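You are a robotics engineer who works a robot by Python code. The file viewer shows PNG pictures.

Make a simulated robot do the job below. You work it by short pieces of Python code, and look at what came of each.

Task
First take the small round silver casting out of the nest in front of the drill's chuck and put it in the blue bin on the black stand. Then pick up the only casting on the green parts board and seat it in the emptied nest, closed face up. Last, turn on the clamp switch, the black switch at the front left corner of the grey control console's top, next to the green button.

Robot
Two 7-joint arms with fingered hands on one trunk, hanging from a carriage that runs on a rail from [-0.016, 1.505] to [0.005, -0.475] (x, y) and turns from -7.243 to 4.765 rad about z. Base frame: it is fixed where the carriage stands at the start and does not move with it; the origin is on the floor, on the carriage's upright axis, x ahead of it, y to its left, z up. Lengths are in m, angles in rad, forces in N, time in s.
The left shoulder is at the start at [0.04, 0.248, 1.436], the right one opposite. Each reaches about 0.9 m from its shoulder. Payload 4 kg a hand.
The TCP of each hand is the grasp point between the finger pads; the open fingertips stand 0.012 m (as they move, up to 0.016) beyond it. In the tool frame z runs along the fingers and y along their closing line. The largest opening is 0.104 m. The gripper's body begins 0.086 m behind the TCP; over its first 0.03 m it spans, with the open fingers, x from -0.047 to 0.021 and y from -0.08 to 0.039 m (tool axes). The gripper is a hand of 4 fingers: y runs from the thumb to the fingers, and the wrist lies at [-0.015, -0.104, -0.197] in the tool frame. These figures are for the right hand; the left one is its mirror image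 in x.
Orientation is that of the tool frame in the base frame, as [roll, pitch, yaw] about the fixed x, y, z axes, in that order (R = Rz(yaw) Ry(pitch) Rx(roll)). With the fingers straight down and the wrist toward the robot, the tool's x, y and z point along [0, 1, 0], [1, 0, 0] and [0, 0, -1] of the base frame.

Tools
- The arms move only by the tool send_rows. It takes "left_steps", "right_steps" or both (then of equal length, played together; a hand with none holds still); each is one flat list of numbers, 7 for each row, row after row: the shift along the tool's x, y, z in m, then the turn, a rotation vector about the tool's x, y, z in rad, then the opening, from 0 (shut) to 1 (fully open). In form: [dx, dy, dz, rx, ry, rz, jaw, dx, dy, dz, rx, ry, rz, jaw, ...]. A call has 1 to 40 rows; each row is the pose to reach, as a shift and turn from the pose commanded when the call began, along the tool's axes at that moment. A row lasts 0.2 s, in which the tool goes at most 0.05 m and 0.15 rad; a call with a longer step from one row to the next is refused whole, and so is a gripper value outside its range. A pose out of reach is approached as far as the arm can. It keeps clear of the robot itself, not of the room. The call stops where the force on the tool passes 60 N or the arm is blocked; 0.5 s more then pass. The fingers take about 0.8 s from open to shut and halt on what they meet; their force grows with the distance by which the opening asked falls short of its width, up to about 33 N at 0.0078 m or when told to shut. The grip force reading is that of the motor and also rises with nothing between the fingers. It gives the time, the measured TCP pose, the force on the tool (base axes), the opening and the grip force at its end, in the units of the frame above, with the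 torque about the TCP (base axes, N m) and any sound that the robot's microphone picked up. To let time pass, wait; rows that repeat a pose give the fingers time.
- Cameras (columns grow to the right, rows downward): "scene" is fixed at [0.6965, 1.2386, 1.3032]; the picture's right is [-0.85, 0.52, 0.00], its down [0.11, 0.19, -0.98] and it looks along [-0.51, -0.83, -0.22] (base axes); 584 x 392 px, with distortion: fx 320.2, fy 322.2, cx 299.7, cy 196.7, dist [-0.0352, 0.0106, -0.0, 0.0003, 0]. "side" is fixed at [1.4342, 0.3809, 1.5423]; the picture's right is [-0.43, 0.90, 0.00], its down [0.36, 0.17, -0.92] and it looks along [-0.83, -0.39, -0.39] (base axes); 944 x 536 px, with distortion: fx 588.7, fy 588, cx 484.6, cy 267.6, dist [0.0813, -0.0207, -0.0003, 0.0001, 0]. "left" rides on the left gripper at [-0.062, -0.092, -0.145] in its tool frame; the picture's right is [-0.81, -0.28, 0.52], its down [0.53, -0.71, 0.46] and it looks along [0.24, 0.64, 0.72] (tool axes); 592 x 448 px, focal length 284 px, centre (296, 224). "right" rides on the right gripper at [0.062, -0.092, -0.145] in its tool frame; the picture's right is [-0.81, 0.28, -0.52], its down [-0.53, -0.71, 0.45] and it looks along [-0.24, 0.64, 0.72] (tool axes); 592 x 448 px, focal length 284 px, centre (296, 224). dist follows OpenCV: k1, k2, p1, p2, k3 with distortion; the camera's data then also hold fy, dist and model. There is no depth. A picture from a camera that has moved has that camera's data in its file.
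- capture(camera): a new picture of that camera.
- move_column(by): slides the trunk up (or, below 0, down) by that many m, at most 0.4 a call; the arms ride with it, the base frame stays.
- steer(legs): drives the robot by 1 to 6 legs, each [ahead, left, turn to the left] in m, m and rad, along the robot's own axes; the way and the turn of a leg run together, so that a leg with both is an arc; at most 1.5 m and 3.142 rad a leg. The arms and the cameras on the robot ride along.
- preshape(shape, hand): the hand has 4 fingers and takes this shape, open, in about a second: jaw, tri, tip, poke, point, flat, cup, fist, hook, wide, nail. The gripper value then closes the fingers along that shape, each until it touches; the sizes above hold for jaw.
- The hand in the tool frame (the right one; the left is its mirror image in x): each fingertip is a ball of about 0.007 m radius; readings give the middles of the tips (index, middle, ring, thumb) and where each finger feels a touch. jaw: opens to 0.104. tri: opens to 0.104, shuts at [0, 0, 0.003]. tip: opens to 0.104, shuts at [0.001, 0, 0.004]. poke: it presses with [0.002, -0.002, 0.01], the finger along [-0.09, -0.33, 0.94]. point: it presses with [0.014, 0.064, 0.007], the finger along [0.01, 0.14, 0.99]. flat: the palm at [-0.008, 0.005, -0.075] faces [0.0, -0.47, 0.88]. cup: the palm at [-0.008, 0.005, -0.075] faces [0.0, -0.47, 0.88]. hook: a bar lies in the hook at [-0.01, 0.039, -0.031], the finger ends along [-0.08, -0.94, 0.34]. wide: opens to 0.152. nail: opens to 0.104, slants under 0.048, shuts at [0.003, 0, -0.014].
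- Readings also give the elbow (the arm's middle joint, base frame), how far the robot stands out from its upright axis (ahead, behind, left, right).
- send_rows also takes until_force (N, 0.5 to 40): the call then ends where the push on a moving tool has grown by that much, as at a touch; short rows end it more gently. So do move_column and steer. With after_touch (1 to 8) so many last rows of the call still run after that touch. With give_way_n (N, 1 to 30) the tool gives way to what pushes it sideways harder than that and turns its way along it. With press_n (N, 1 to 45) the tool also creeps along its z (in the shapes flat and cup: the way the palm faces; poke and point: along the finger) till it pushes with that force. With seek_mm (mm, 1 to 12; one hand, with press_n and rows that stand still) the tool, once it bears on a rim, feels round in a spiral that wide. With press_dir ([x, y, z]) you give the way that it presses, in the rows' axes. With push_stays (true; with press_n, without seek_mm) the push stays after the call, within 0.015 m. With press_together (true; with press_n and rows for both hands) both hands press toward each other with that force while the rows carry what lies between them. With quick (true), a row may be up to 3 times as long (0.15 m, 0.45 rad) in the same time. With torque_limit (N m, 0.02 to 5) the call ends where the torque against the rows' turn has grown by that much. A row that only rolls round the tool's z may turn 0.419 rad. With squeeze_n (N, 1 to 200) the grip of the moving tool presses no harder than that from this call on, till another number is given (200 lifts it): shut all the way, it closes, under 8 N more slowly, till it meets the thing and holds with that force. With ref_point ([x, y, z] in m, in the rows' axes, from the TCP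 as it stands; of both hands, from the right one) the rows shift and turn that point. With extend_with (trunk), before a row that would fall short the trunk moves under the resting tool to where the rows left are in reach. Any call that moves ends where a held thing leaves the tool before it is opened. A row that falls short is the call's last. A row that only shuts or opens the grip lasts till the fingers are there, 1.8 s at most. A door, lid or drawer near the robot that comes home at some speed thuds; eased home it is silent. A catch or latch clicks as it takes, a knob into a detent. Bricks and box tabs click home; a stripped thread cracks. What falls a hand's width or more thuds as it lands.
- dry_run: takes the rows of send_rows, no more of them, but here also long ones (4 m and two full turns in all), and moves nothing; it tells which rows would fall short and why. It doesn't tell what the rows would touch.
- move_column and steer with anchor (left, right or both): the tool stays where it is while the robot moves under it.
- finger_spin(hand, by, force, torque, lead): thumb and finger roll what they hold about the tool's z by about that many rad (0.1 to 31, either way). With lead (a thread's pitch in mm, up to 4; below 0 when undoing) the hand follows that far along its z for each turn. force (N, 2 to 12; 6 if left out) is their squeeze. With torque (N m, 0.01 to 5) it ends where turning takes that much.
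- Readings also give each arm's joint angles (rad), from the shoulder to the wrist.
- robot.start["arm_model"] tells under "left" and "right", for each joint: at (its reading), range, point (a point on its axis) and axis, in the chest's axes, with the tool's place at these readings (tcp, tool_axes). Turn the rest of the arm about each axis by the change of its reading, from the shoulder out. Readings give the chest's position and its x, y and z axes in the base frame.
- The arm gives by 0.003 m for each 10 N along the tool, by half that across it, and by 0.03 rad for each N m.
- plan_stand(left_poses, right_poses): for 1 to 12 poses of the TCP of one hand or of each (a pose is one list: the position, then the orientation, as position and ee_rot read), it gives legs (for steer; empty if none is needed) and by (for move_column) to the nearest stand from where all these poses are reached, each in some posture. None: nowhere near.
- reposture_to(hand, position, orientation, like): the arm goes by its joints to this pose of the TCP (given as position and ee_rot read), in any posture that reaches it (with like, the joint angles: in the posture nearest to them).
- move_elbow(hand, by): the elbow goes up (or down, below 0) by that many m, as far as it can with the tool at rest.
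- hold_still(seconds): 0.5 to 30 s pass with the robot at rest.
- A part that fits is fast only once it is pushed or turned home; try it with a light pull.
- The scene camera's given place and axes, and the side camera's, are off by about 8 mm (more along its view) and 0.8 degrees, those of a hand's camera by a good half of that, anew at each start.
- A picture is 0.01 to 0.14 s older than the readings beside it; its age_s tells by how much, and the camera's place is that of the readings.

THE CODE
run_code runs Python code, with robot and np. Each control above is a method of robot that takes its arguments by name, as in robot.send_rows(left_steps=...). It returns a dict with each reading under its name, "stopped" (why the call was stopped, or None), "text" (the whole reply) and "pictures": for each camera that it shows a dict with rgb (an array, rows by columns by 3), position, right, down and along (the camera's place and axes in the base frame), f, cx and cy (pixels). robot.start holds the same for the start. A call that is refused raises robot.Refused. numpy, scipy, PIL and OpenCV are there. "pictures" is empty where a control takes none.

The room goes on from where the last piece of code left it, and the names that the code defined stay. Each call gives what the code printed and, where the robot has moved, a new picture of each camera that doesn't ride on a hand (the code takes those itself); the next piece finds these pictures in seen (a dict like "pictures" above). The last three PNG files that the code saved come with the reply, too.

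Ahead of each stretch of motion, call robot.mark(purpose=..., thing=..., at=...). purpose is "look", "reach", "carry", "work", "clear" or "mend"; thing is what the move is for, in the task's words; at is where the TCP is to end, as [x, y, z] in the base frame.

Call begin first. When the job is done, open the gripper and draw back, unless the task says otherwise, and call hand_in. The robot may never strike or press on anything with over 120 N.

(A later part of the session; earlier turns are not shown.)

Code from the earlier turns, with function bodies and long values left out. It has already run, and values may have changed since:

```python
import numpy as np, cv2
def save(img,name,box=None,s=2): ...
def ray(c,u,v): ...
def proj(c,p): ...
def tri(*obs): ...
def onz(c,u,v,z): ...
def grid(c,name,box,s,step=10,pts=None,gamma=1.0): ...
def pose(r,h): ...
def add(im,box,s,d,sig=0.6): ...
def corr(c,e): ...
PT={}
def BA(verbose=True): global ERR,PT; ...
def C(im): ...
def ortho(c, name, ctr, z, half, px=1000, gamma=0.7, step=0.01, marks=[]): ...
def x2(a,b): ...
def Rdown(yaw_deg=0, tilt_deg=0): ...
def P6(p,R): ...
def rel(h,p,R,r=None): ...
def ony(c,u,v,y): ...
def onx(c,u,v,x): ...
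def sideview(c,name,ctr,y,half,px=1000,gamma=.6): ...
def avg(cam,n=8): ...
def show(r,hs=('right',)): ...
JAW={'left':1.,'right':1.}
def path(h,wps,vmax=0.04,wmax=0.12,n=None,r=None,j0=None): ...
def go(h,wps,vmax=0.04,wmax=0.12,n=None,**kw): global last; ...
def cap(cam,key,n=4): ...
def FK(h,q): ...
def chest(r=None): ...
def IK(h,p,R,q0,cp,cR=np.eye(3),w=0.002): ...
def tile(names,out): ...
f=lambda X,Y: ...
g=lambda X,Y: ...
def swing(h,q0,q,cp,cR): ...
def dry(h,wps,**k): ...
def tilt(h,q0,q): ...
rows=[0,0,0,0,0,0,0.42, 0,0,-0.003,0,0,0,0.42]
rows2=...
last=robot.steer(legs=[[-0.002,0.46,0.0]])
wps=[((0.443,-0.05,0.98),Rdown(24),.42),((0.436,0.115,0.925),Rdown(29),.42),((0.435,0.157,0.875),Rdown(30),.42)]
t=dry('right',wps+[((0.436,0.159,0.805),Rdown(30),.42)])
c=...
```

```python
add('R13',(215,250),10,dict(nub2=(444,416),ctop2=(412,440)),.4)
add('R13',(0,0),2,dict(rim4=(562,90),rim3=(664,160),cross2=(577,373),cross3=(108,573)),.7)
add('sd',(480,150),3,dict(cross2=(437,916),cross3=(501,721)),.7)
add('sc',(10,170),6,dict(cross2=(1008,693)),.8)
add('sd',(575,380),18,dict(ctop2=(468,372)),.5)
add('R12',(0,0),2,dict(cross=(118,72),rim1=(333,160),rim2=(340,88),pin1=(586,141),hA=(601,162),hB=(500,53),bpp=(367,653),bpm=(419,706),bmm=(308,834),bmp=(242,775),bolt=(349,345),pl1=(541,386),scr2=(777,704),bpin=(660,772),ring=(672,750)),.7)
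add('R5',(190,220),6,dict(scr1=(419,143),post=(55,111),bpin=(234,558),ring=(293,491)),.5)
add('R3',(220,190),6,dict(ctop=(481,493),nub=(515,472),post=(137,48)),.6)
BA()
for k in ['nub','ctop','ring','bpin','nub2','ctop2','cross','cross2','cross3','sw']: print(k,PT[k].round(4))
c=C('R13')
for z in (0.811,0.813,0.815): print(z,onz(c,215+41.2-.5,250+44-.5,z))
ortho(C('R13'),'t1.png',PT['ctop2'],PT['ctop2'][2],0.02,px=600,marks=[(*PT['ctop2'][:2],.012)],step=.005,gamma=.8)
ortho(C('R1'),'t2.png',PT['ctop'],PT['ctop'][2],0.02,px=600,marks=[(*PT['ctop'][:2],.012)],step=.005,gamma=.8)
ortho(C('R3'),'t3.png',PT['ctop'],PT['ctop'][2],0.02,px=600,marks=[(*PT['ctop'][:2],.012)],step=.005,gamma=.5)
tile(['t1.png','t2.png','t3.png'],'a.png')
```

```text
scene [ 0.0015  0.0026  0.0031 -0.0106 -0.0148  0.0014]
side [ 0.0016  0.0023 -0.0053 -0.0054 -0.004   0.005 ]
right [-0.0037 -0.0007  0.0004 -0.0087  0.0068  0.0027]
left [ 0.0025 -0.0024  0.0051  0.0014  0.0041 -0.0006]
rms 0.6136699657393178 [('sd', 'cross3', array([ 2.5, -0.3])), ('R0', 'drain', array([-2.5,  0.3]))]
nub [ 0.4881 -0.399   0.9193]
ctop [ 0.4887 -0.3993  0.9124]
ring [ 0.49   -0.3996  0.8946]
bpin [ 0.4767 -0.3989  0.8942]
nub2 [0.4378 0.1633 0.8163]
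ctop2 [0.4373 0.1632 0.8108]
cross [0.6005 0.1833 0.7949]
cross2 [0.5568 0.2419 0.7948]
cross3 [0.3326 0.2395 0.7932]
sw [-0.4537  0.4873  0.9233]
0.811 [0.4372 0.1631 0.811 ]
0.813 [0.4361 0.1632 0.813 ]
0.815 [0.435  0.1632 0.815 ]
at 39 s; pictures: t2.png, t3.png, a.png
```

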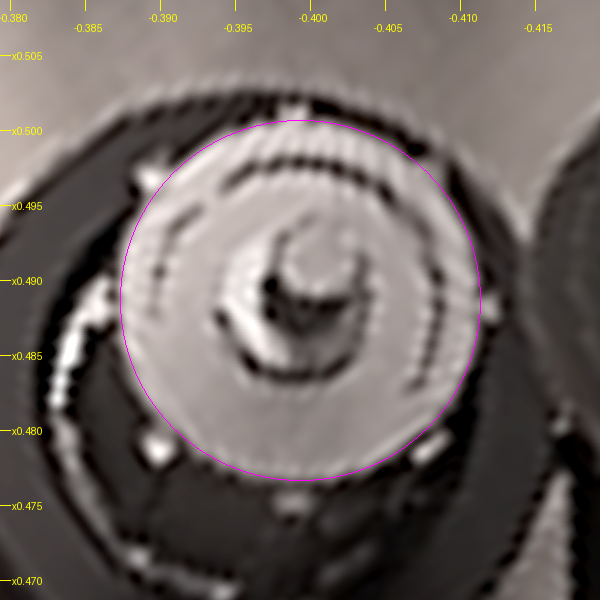

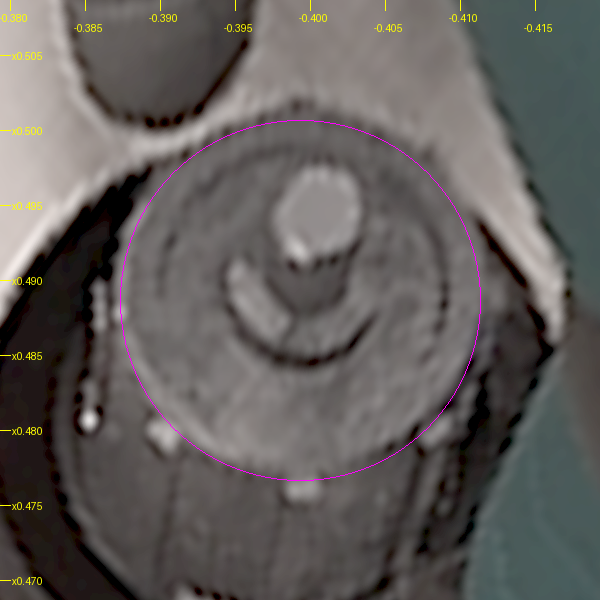

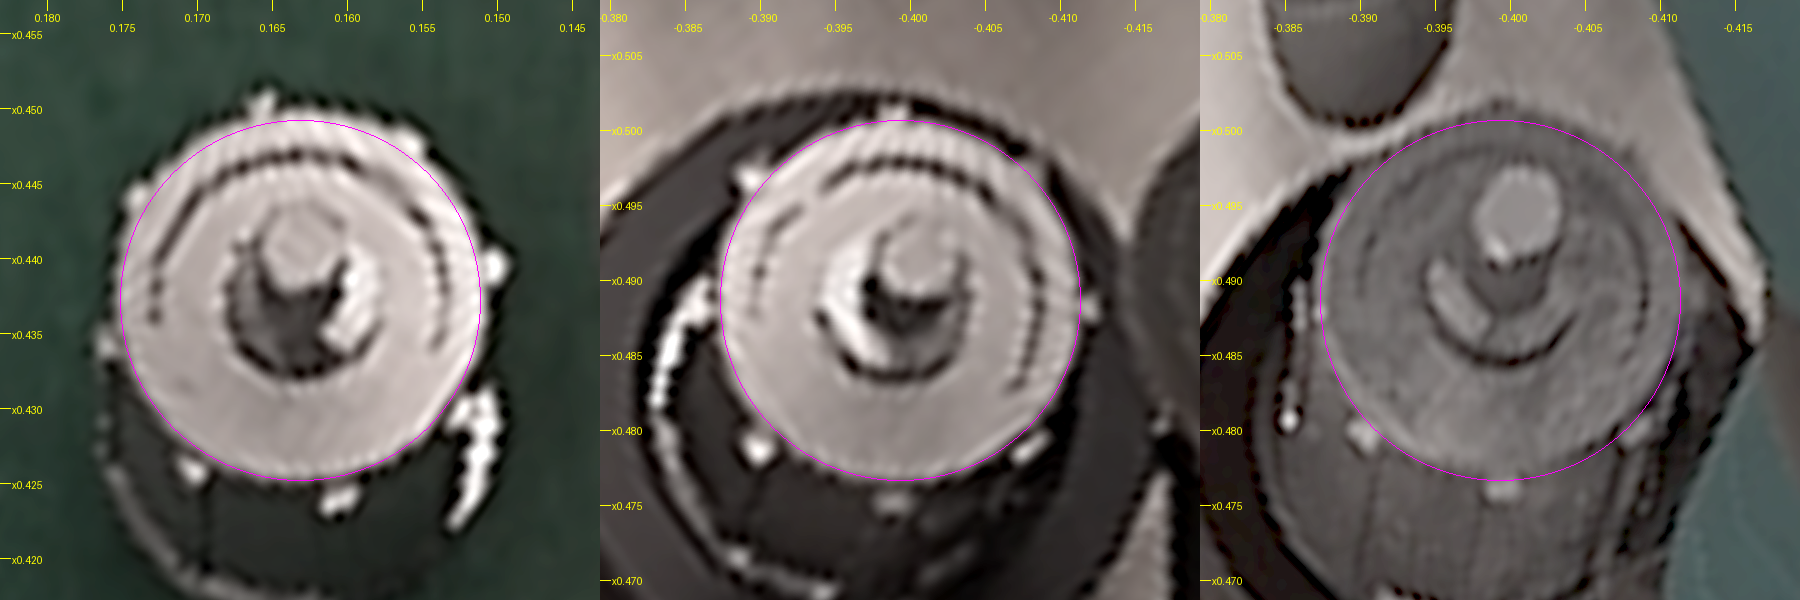

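```python
go('right',[((0.4386,0.164,0.838),Rdown(33),.40),((0.4386,0.164,0.8098),Rdown(33.5),.38)],vmax=0.014)
p,R=pose(last,'right');tp=np.array([p+R@np.array(t) for t in last['right_fingertips']]);print(tp[[0,3]],tp[[0,3]].mean(0))
c=cap('right','R14')
grid(c,'t1.png',(240,220,350,330),7,gamma=.6);grid(C('R4'),'t2.png',(240,220,350,330),7,gamma=.6);tile(['t1.png','t2.png'],'a.png')
ortho(c,'b.png',PT['ctop2'],0.8112,0.04,marks=[(*PT['ctop2'][:2],.012)],step=.005,gamma=.6)
```

```text
stopped: None t 40.5
right [0.4383, 0.164, 0.8135] [3.135, -0.001, 2.158] F [-0.1, -0.8, -0.3] M [0.02, 0.03, -0.03] gap 0.0398 grip 0.0
 tips [[-0.0007, 0.0262, 0.0042], [-0.0079, -0.0032, -0.0467], [-0.0251, -0.0065, -0.055], [0.0005, -0.0281, 0.0027]] 
 q [0.531, -0.052, -1.351, 1.033, 0.04, -0.747, 0.836] elbow [0.2096, -0.1981, 1.1411]
{"right joints allow a turn about the tool's z of": [0.349, -0.524], 'trunk travel left (down, up)': [-0.539, 0.224], 'robot x, y, heading': [-0.0, -0.002, 0.004], 'stands out': [0.697, 0.094, 0.368, 0.308], 'chest position': [-0.0, 0.0013, 1.4179]}
[[0.46051949 0.17795136 0.80947212]
 [0.41464365 0.14886046 0.81061531]] [0.43758157 0.16340591 0.81004371]
at 40 s; pictures: scene, side, t2.png, a.png, b.png
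```

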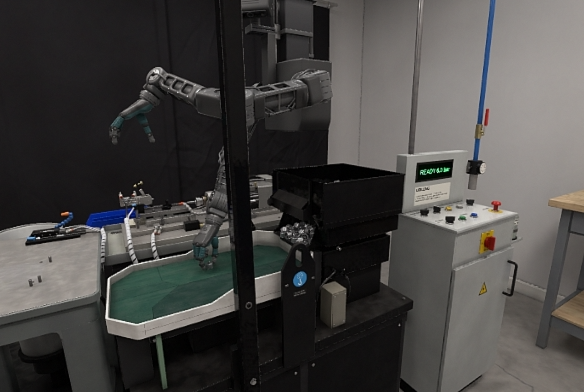

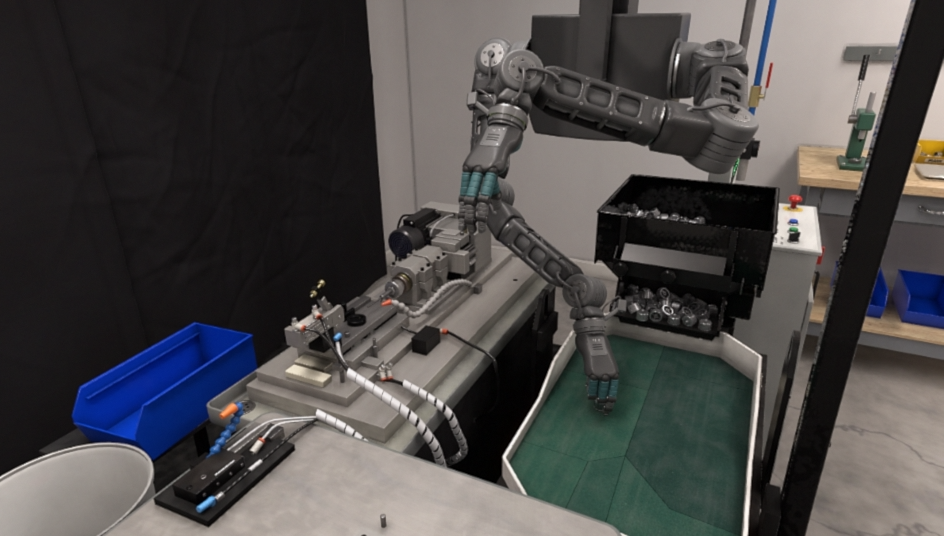

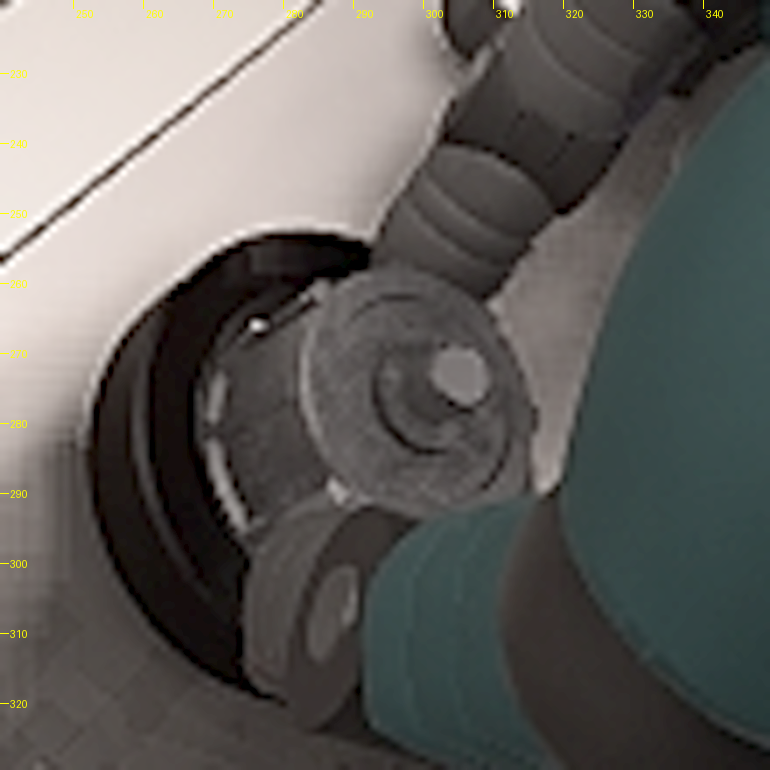

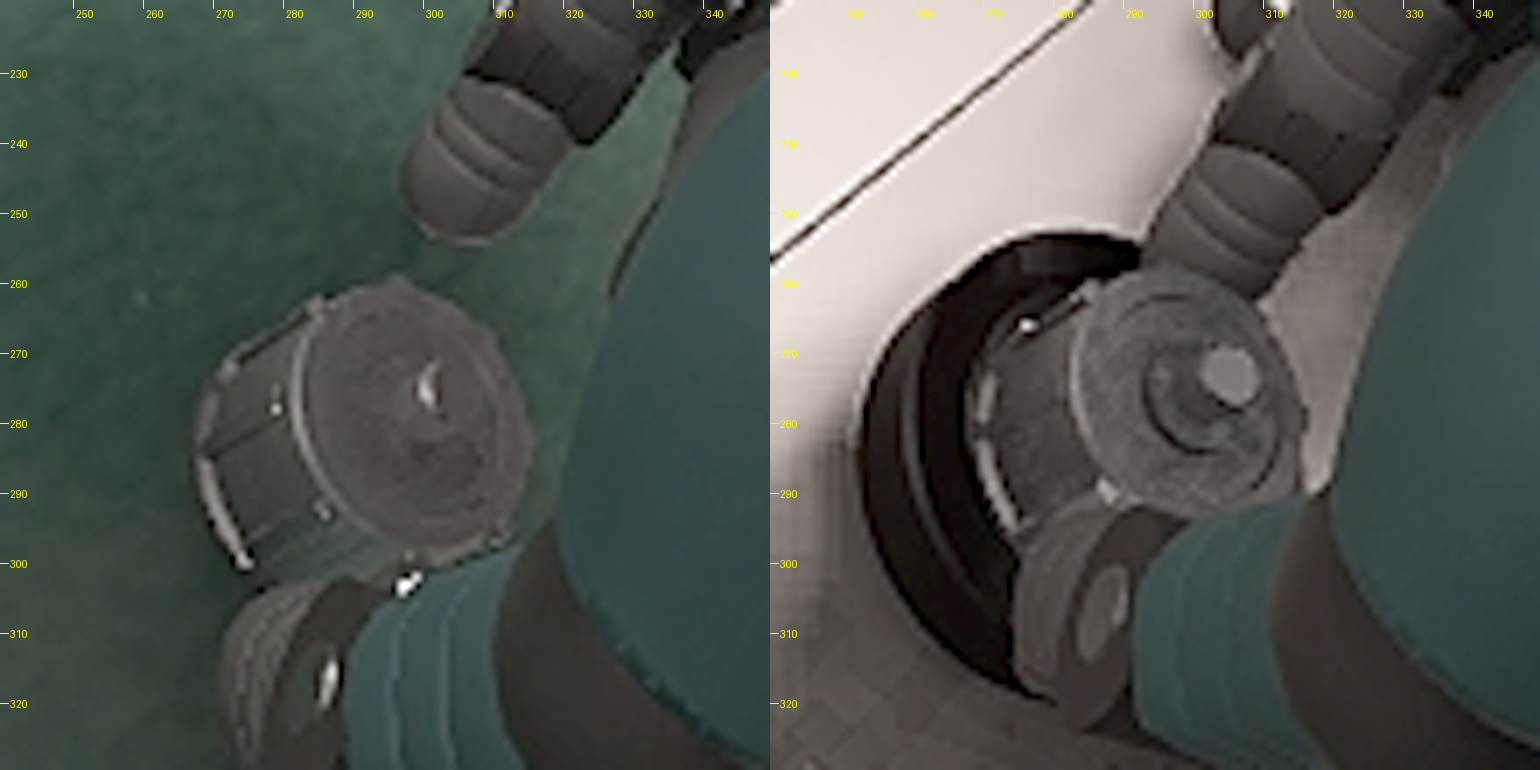

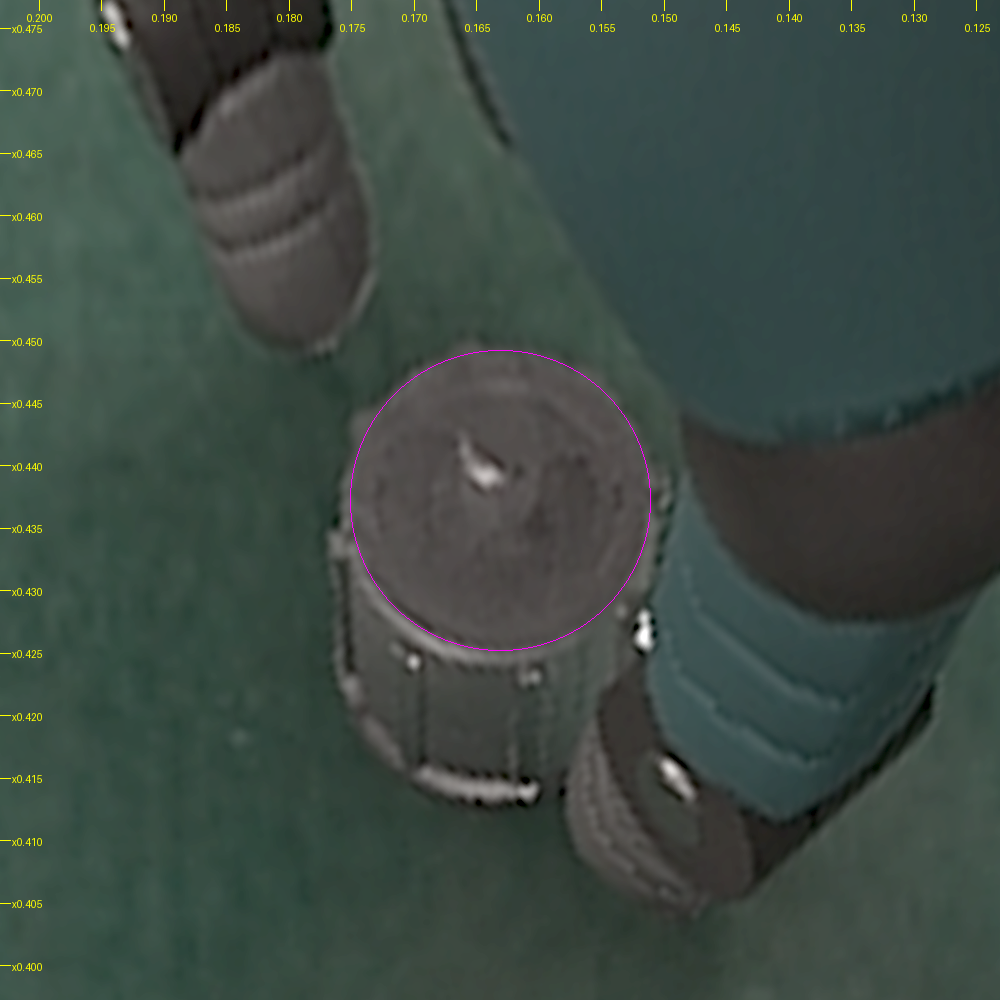

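```python
last=robot.send_rows(right_steps=[0,0,0.004,0,0,0,0.38, 0,0,0.004,0,0,0,0.33, 0,0,0.004,0,0,0,0.0],squeeze_n=10);JAW['right']=0;show(last)
p,R=pose(last,'right');GRASP2=(p.copy(),R.copy())
c=cap('right','R15')
grid(c,'t1.png',(240,220,350,330),7,gamma=.6);grid(C('R4'),'t2.png',(240,220,350,330),7,gamma=.6);tile(['t1.png','t2.png'],'a.png')
```

```text
stopped: None t 42.0
right [0.4382, 0.1631, 0.8073] [3.137, 0.0, 2.156] F [-0.7, 0.4, 0.3] M [-0.02, 0.02, 0.02] gap 0.0263 grip 9.8
 tips [[0.0013, 0.0185, 0.0029], [-0.0075, -0.0039, -0.0493], [-0.0247, -0.0069, -0.0567], [0.0005, -0.0202, 0.0032]] 
 q [0.548, -0.056, -1.384, 1.012, 0.054, -0.733, 0.864] elbow [0.212, -0.1962, 1.1445]
{'left_mean force': [-0.02, 0.08, 0.17], 'right_mean force': [-0.29, -0.3, 0.95], 'right_touch': [[0.0001, 0.0122, 0.0038], None, None, [0.0016, -0.0156, 0.0045]], "right joints allow a turn about the tool's z of": [0.349, -0.524], 'trunk travel left (down, up)': [-0.539, 0.224], 'robot x, y, heading': [-0.0, -0.002, 0.004], 'stands out': [0.697, 0.094, 0.368, 0.308], 'chest position': [-0.0008, 0.0018, 1.4157]}
at 42 s; pictures: scene, side, t1.png, t2.png, a.png
```

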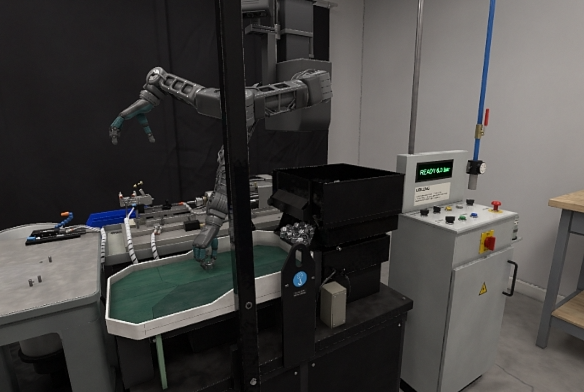

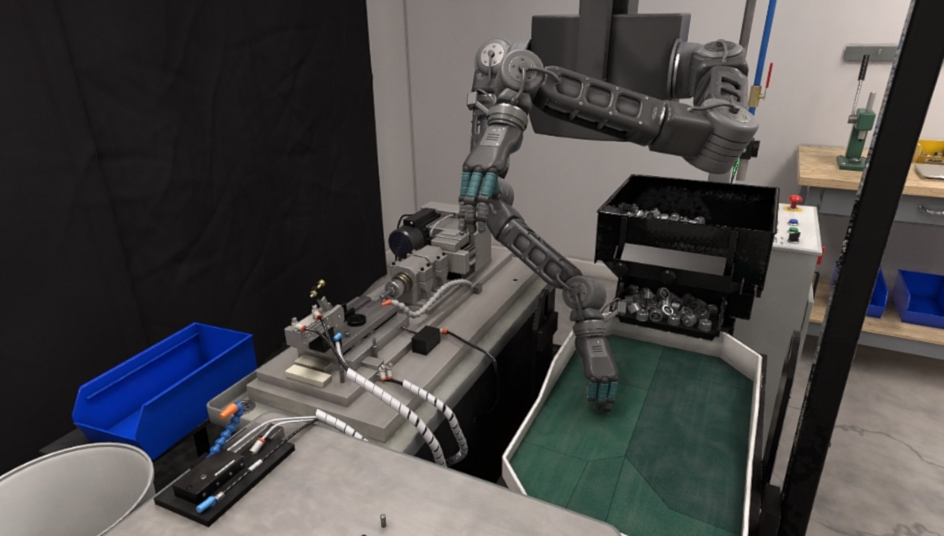

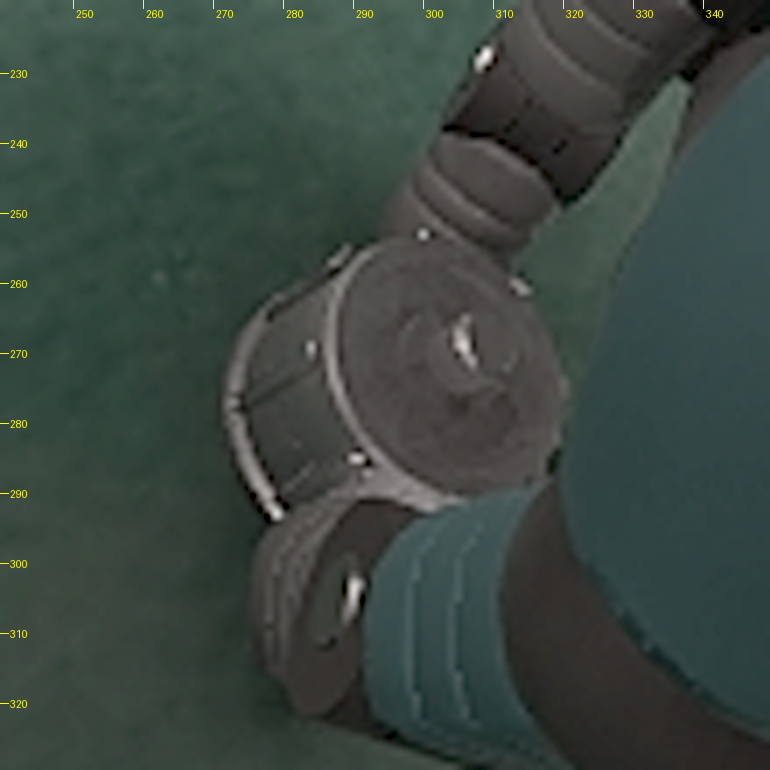

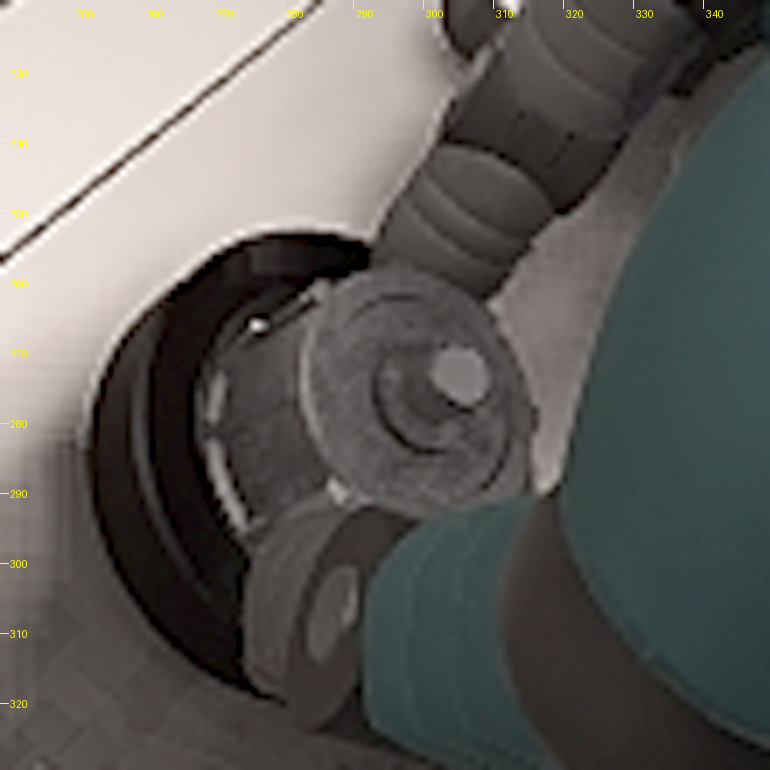

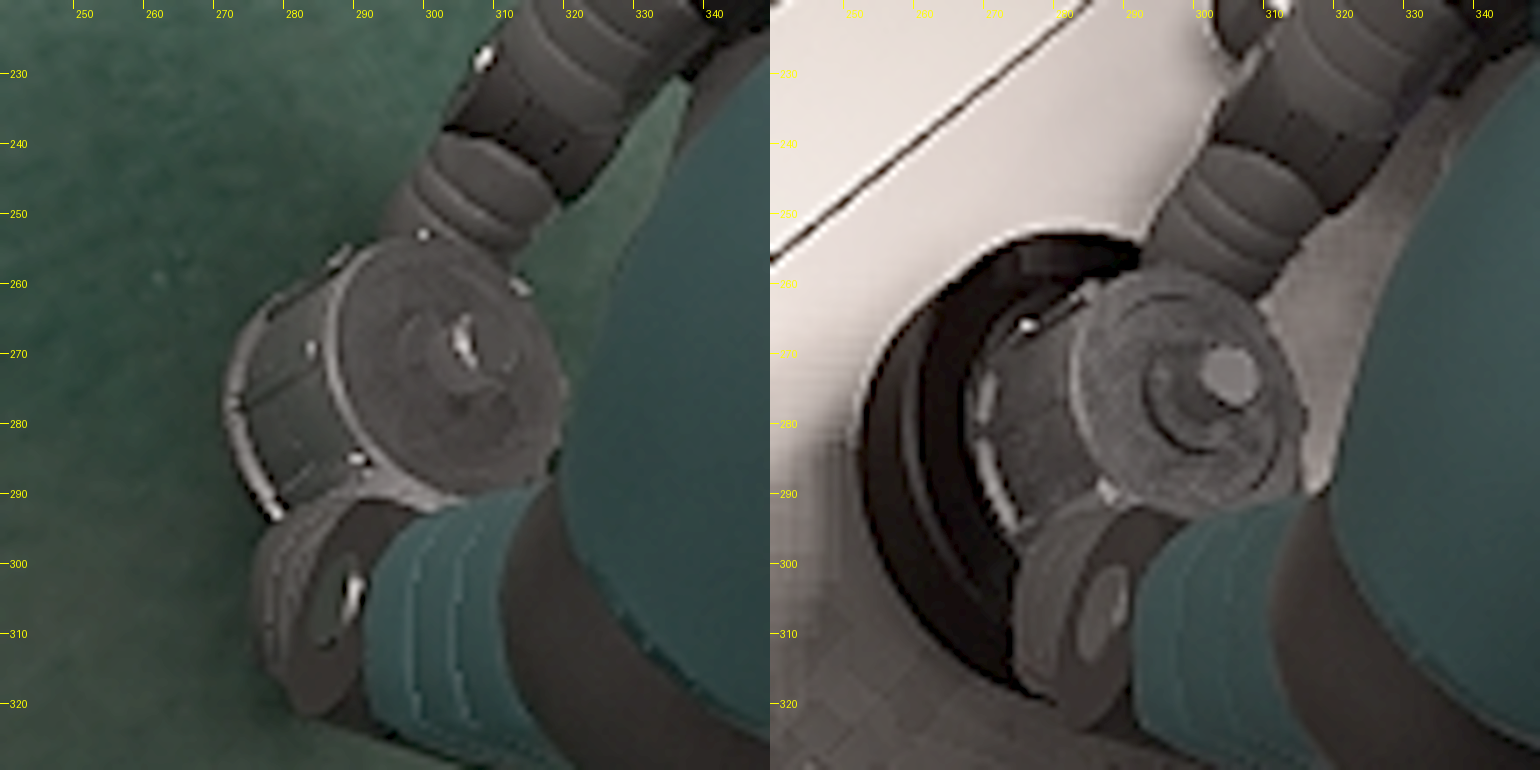

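```python
robot.mark(purpose='carry',thing='casting from the green board to the nest',at=[0.490,-0.399,0.908])
wps=[((0.438,0.162,0.845),Rdown(33),0),((0.44,0.11,0.925),Rdown(32),0),((0.45,-0.10,0.99),Rdown(27),0),((0.47,-0.33,0.995),Rdown(23),0),((0.486,-0.395,0.972),Rdown(22.5),0),((0.4885,-0.399,0.945),Rdown(22.5),0)]
rows=path('right',wps,vmax=0.04)
t=robot.dry_run(right_steps=rows)['text'];print(t,len(rows)/7)
if t.startswith('every'):
    go('right',wps,vmax=0.04)
    c=cap('right','R16',6);grid(c,'a.png',(220,210,360,350),7,gamma=.55)
    ortho(c,'b.png',(0.489,-0.3995),0.898,0.04,marks=[(0.489,-0.3995,.015),(0.489,-0.3995,.021)],step=.005,gamma=.5)
    s1=cap('side','sd16');grid(s1,'c.png',(310,250,400,345),11,gamma=.5)
```

```text
every row is in reach
right fingertips at the last pose, as now bent (base frame): [[0.507, -0.39, 0.94], [0.49, -0.407, 0.992], [0.493, -0.424, 1.0], [0.472, -0.406, 0.941]] 20.0
stopped: None t 46.6
right [0.4903, -0.3992, 0.9424] [-3.14, -0.001, 1.963] F [0.2, -0.2, -0.3] M [0.01, 0.0, 0.01] gap 0.0255 grip 10.3
 tips [[0.0013, 0.0185, 0.0029], [-0.0084, -0.0028, -0.0585], [-0.0254, -0.0044, -0.0657], [0.0013, -0.0205, 0.0036]] 
 q [0.588, 1.299, -1.192, 1.677, 1.187, -0.387, 0.077] elbow [0.1142, -0.55, 1.3274]
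{'right_touch': [[0.0013, 0.013, 0.0031], None, None, [0.0016, -0.0141, 0.0029]], "right joints allow a turn about the tool's z of": [0.0, 0.0], 'trunk travel left (down, up)': [-0.539, 0.224], 'robot x, y, heading': [-0.0, -0.002, 0.004], 'stands out': [0.697, 0.094, 0.369, 0.621], 'chest position': [0.0001, 0.0009, 1.4179]}
at 47 s; pictures: scene, side, a.png, b.png, c.png
```

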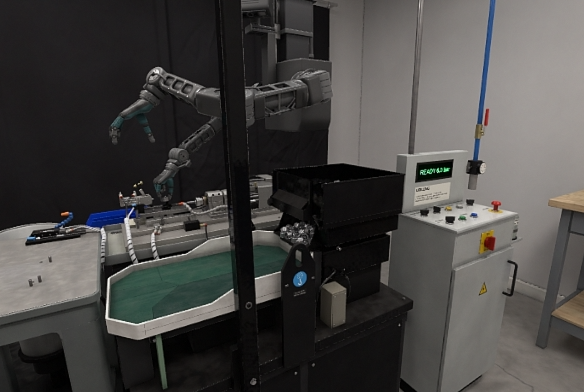

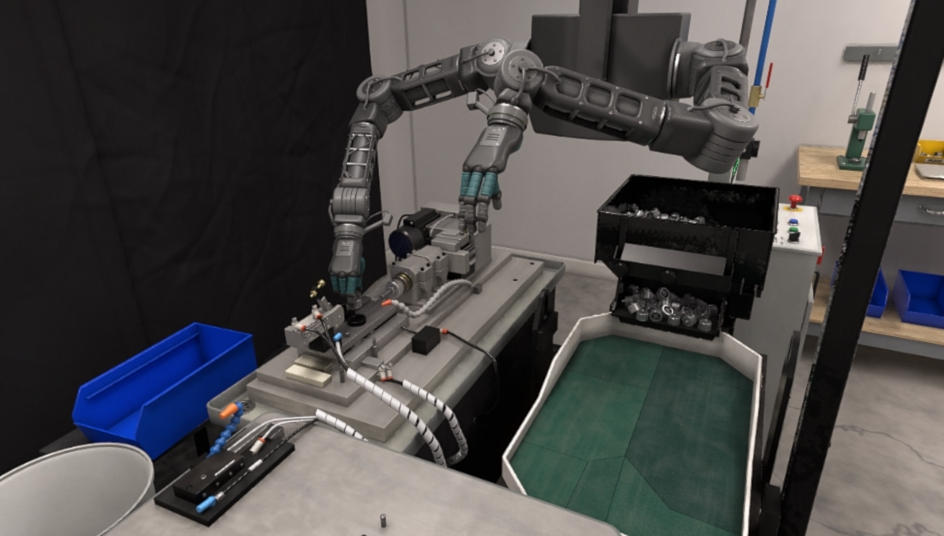

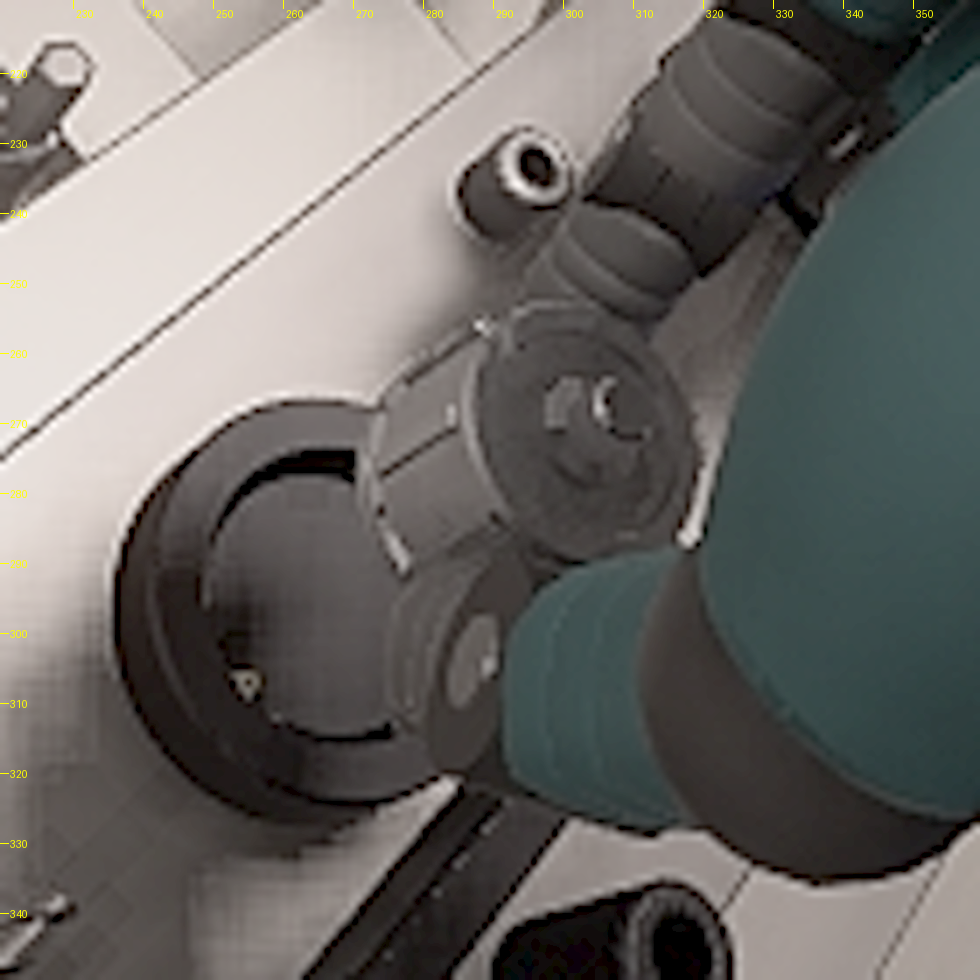

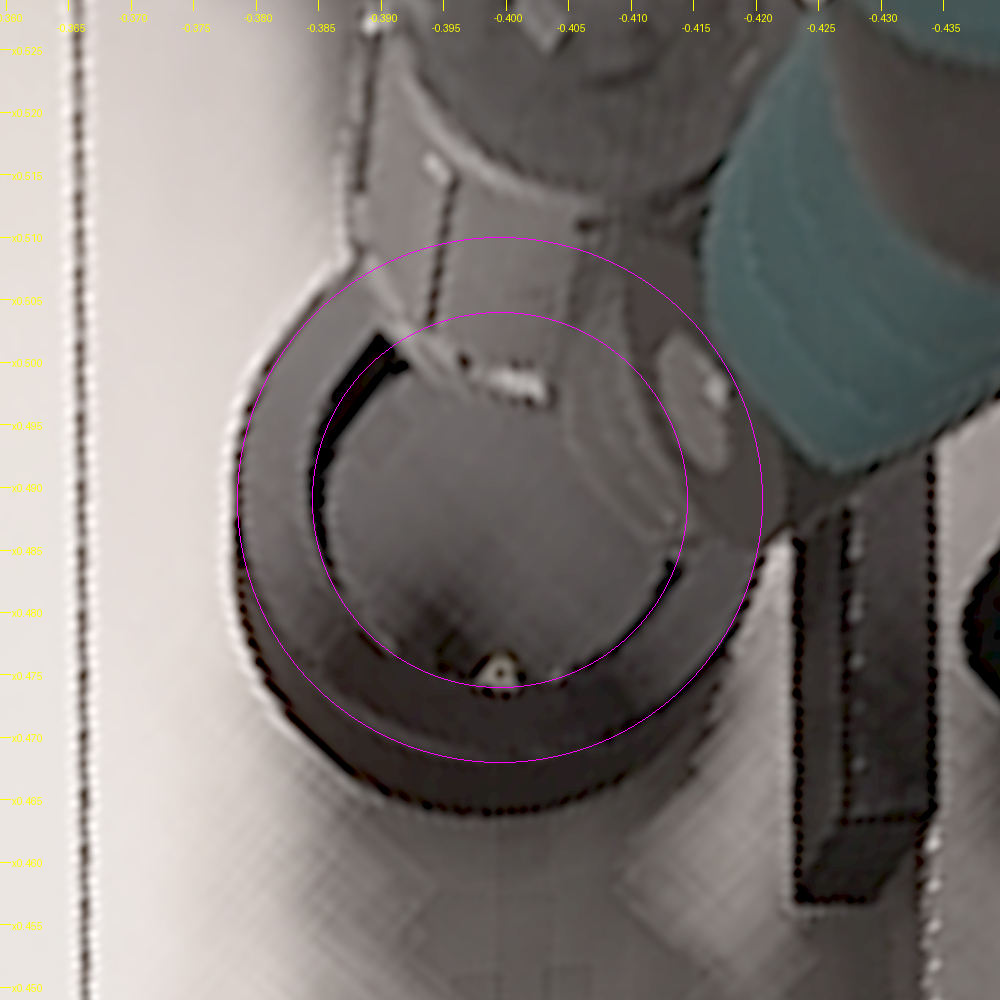

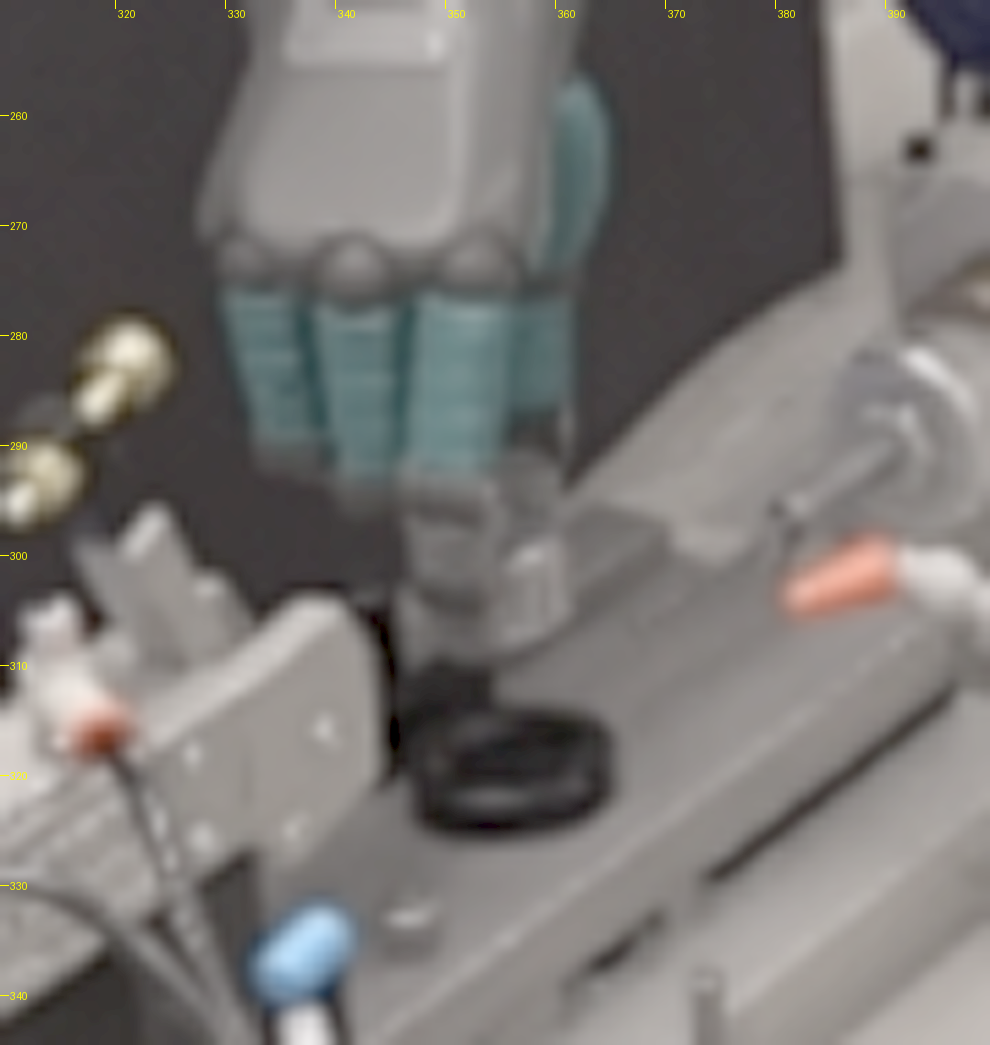

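```python
p,R=pose(last,'right');c=C('R16')
for dz in (0.003,0.004,0.005): print(dz,onz(c,220+586/7-.5,210+432/7-.5,p[2]+dz), 'first:',onz(C('R4'),240+417/7-.5,220+392/7-.5,0.9124))
print('tips mid',p+R@np.mean(np.array(last['right_fingertips'])[[0,3]],0))
ct=onz(c,220+586/7-.5,210+432/7-.5,p[2]+0.004)
ortho(c,'t1.png',ct,ct[2],0.025,px=600,marks=[(*ct[:2],.012)],step=.005,gamma=.5)
ortho(c,'t2.png',ct,ct[2]-0.016,0.025,px=600,marks=[(*ct[:2],.014)],step=.005,gamma=.5)
ortho(C('R4'),'t3.png',(0.489,-0.3995),0.9124-0.016,0.025,px=600,marks=[(0.489,-0.3995,.014)],step=.005,gamma=.5)
tile(['t1.png','t2.png','t3.png'],'a.png')
print(robot.dry_run(right_steps=[0,0,0,0,0,0,0])['text'],[ (p+R@np.array(t)).round(4) for t in last['right_fingertips']])
```

```text
0.003 [ 0.4913 -0.3991  0.9454] first: [ 0.4899 -0.3997  0.9124]
0.004 [ 0.4905 -0.399   0.9464] first: [ 0.4899 -0.3997  0.9124]
0.005 [ 0.4897 -0.3988  0.9474] first: [ 0.4899 -0.3997  0.9124]
tips mid [ 0.48887301 -0.39837991  0.9391529 ]
every row is in reach
right fingertips at the last pose, as now bent (base frame): [[0.507, -0.39, 0.94], [0.491, -0.407, 1.001], [0.495, -0.423, 1.008], [0.471, -0.405, 0.941]] [array([ 0.5069, -0.3909,  0.9395]), array([ 0.491 , -0.4081,  1.0009]), array([ 0.4961, -0.4244,  1.0081]), array([ 0.4709, -0.4058,  0.9388])]
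at 47 s; pictures: scene, side, t2.png, t3.png, a.png
```

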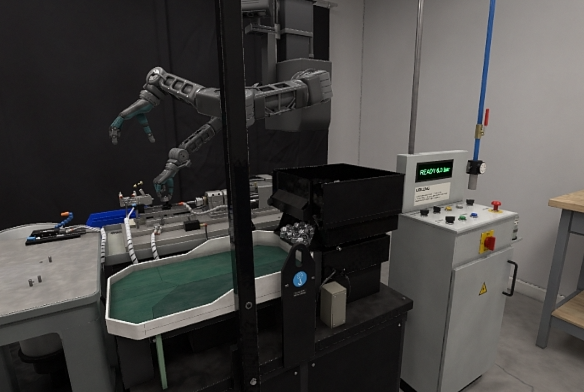

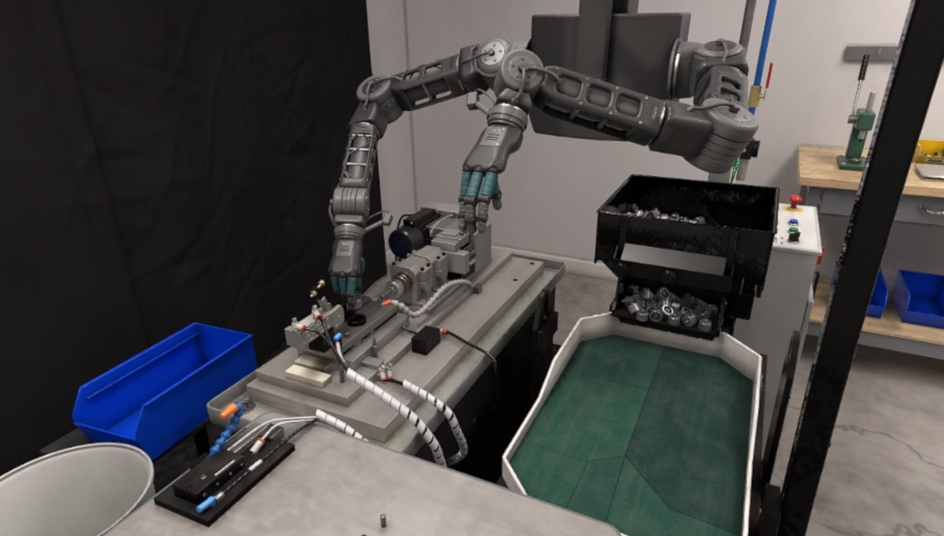

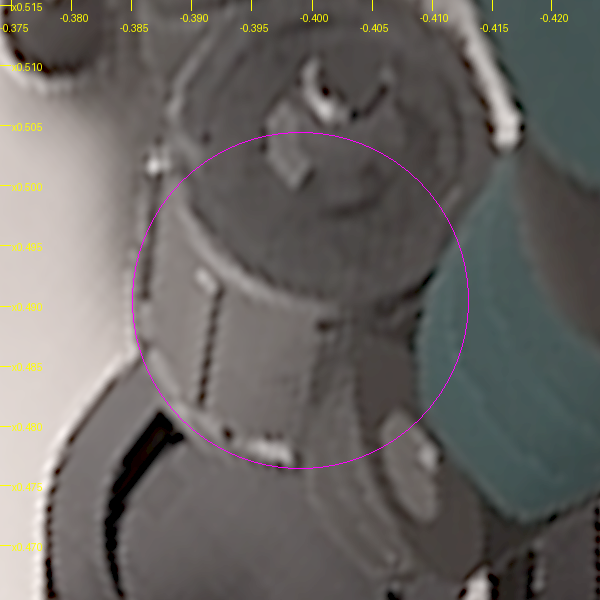

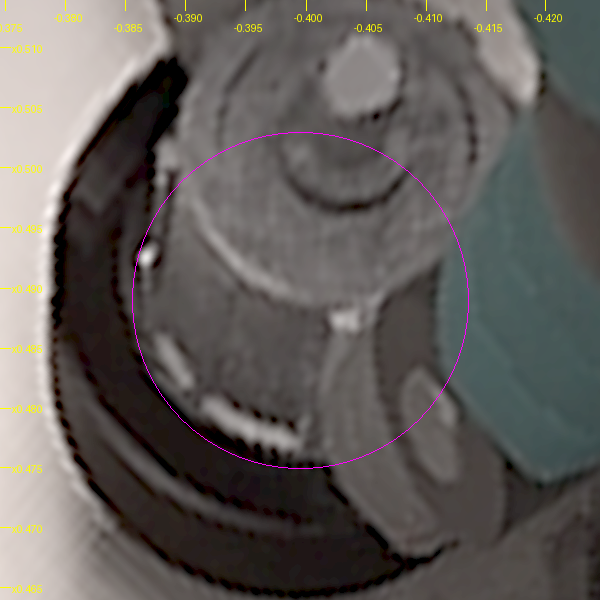

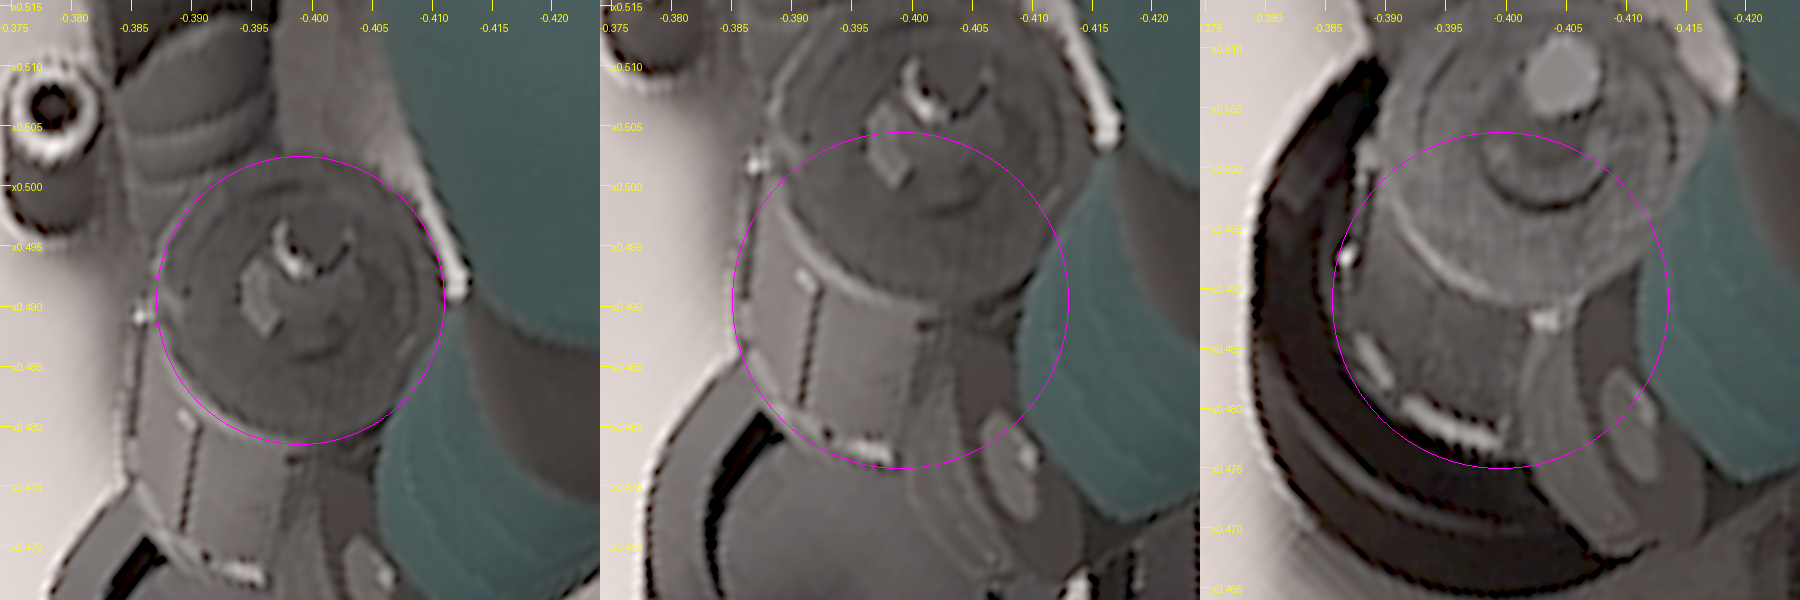

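```python
zs=[0.005,0.010,0.015,0.020,0.024,0.027,0.029,0.031,0.033,0.035,0.037,0.039]
rows=[]
for i,z in enumerate(zs):
    k=min(1,(i+1)/3);rows+=[-0.0005*k,-0.0013*k,z,0,0,0,0]
last=robot.send_rows(right_steps=rows,until_force=4);show(last)
c=cap('right','R17',6)
grid(c,'t1.png',(240,220,350,330),7,gamma=.5);grid(C('R4'),'t2.png',(240,220,350,330),7,gamma=.5);tile(['t1.png','t2.png'],'a.png')
ortho(c,'t1.png',(0.489,-0.3995),0.898,0.03,px=700,marks=[(0.489,-0.3995,.015),(0.489,-0.3995,.021)],step=.005,gamma=.45)
ortho(C('R4'),'t2.png',(0.489,-0.3995),0.898,0.03,px=700,marks=[(0.489,-0.3995,.015),(0.489,-0.3995,.021)],step=.005,gamma=.45);tile(['t1.png','t2.png'],'b.png')
s1=cap('side','sd17');grid(s1,'c.png',(310,260,400,345),11,gamma=.5)
```

```text
stopped: stopped in row 11 (right hand): the force on the tool changed by as much as was asked; the commanded pose now lies on the row's line, as far along as the tool got t 49.3
right [0.4892, -0.3976, 0.9105] [-3.14, -0.001, 1.963] F [0.3, 0.3, 0.7] M [0.02, -0.01, 0.02] gap 0.0255 grip 10.0
 tips [[0.0014, 0.0166, 0.0033], [-0.0084, -0.0028, -0.0585], [-0.0254, -0.0044, -0.0657], [0.0013, -0.0205, 0.0036]] 
 q [0.559, 1.237, -1.204, 1.602, 1.166, -0.344, 0.065] elbow [0.1227, -0.5453, 1.3078]
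{'right_touch': [[0.0019, 0.0136, 0.0042], None, None, [0.0016, -0.0144, 0.003]], "right joints allow a turn about the tool's z of": [0.0, 0.0], 'trunk travel left (down, up)': [-0.539, 0.224], 'robot x, y, heading': [-0.0, -0.002, 0.004], 'stands out': [0.697, 0.094, 0.369, 0.613], 'chest position': [0.0001, 0.001, 1.4178], 'stopped in row 11 (right hand)': "the force on the tool changed by as much as was asked; the commanded pose now lies on the row's line, as far along as the tool got"}
at 49 s; pictures: scene, side, t2.png, b.png, c.png
```

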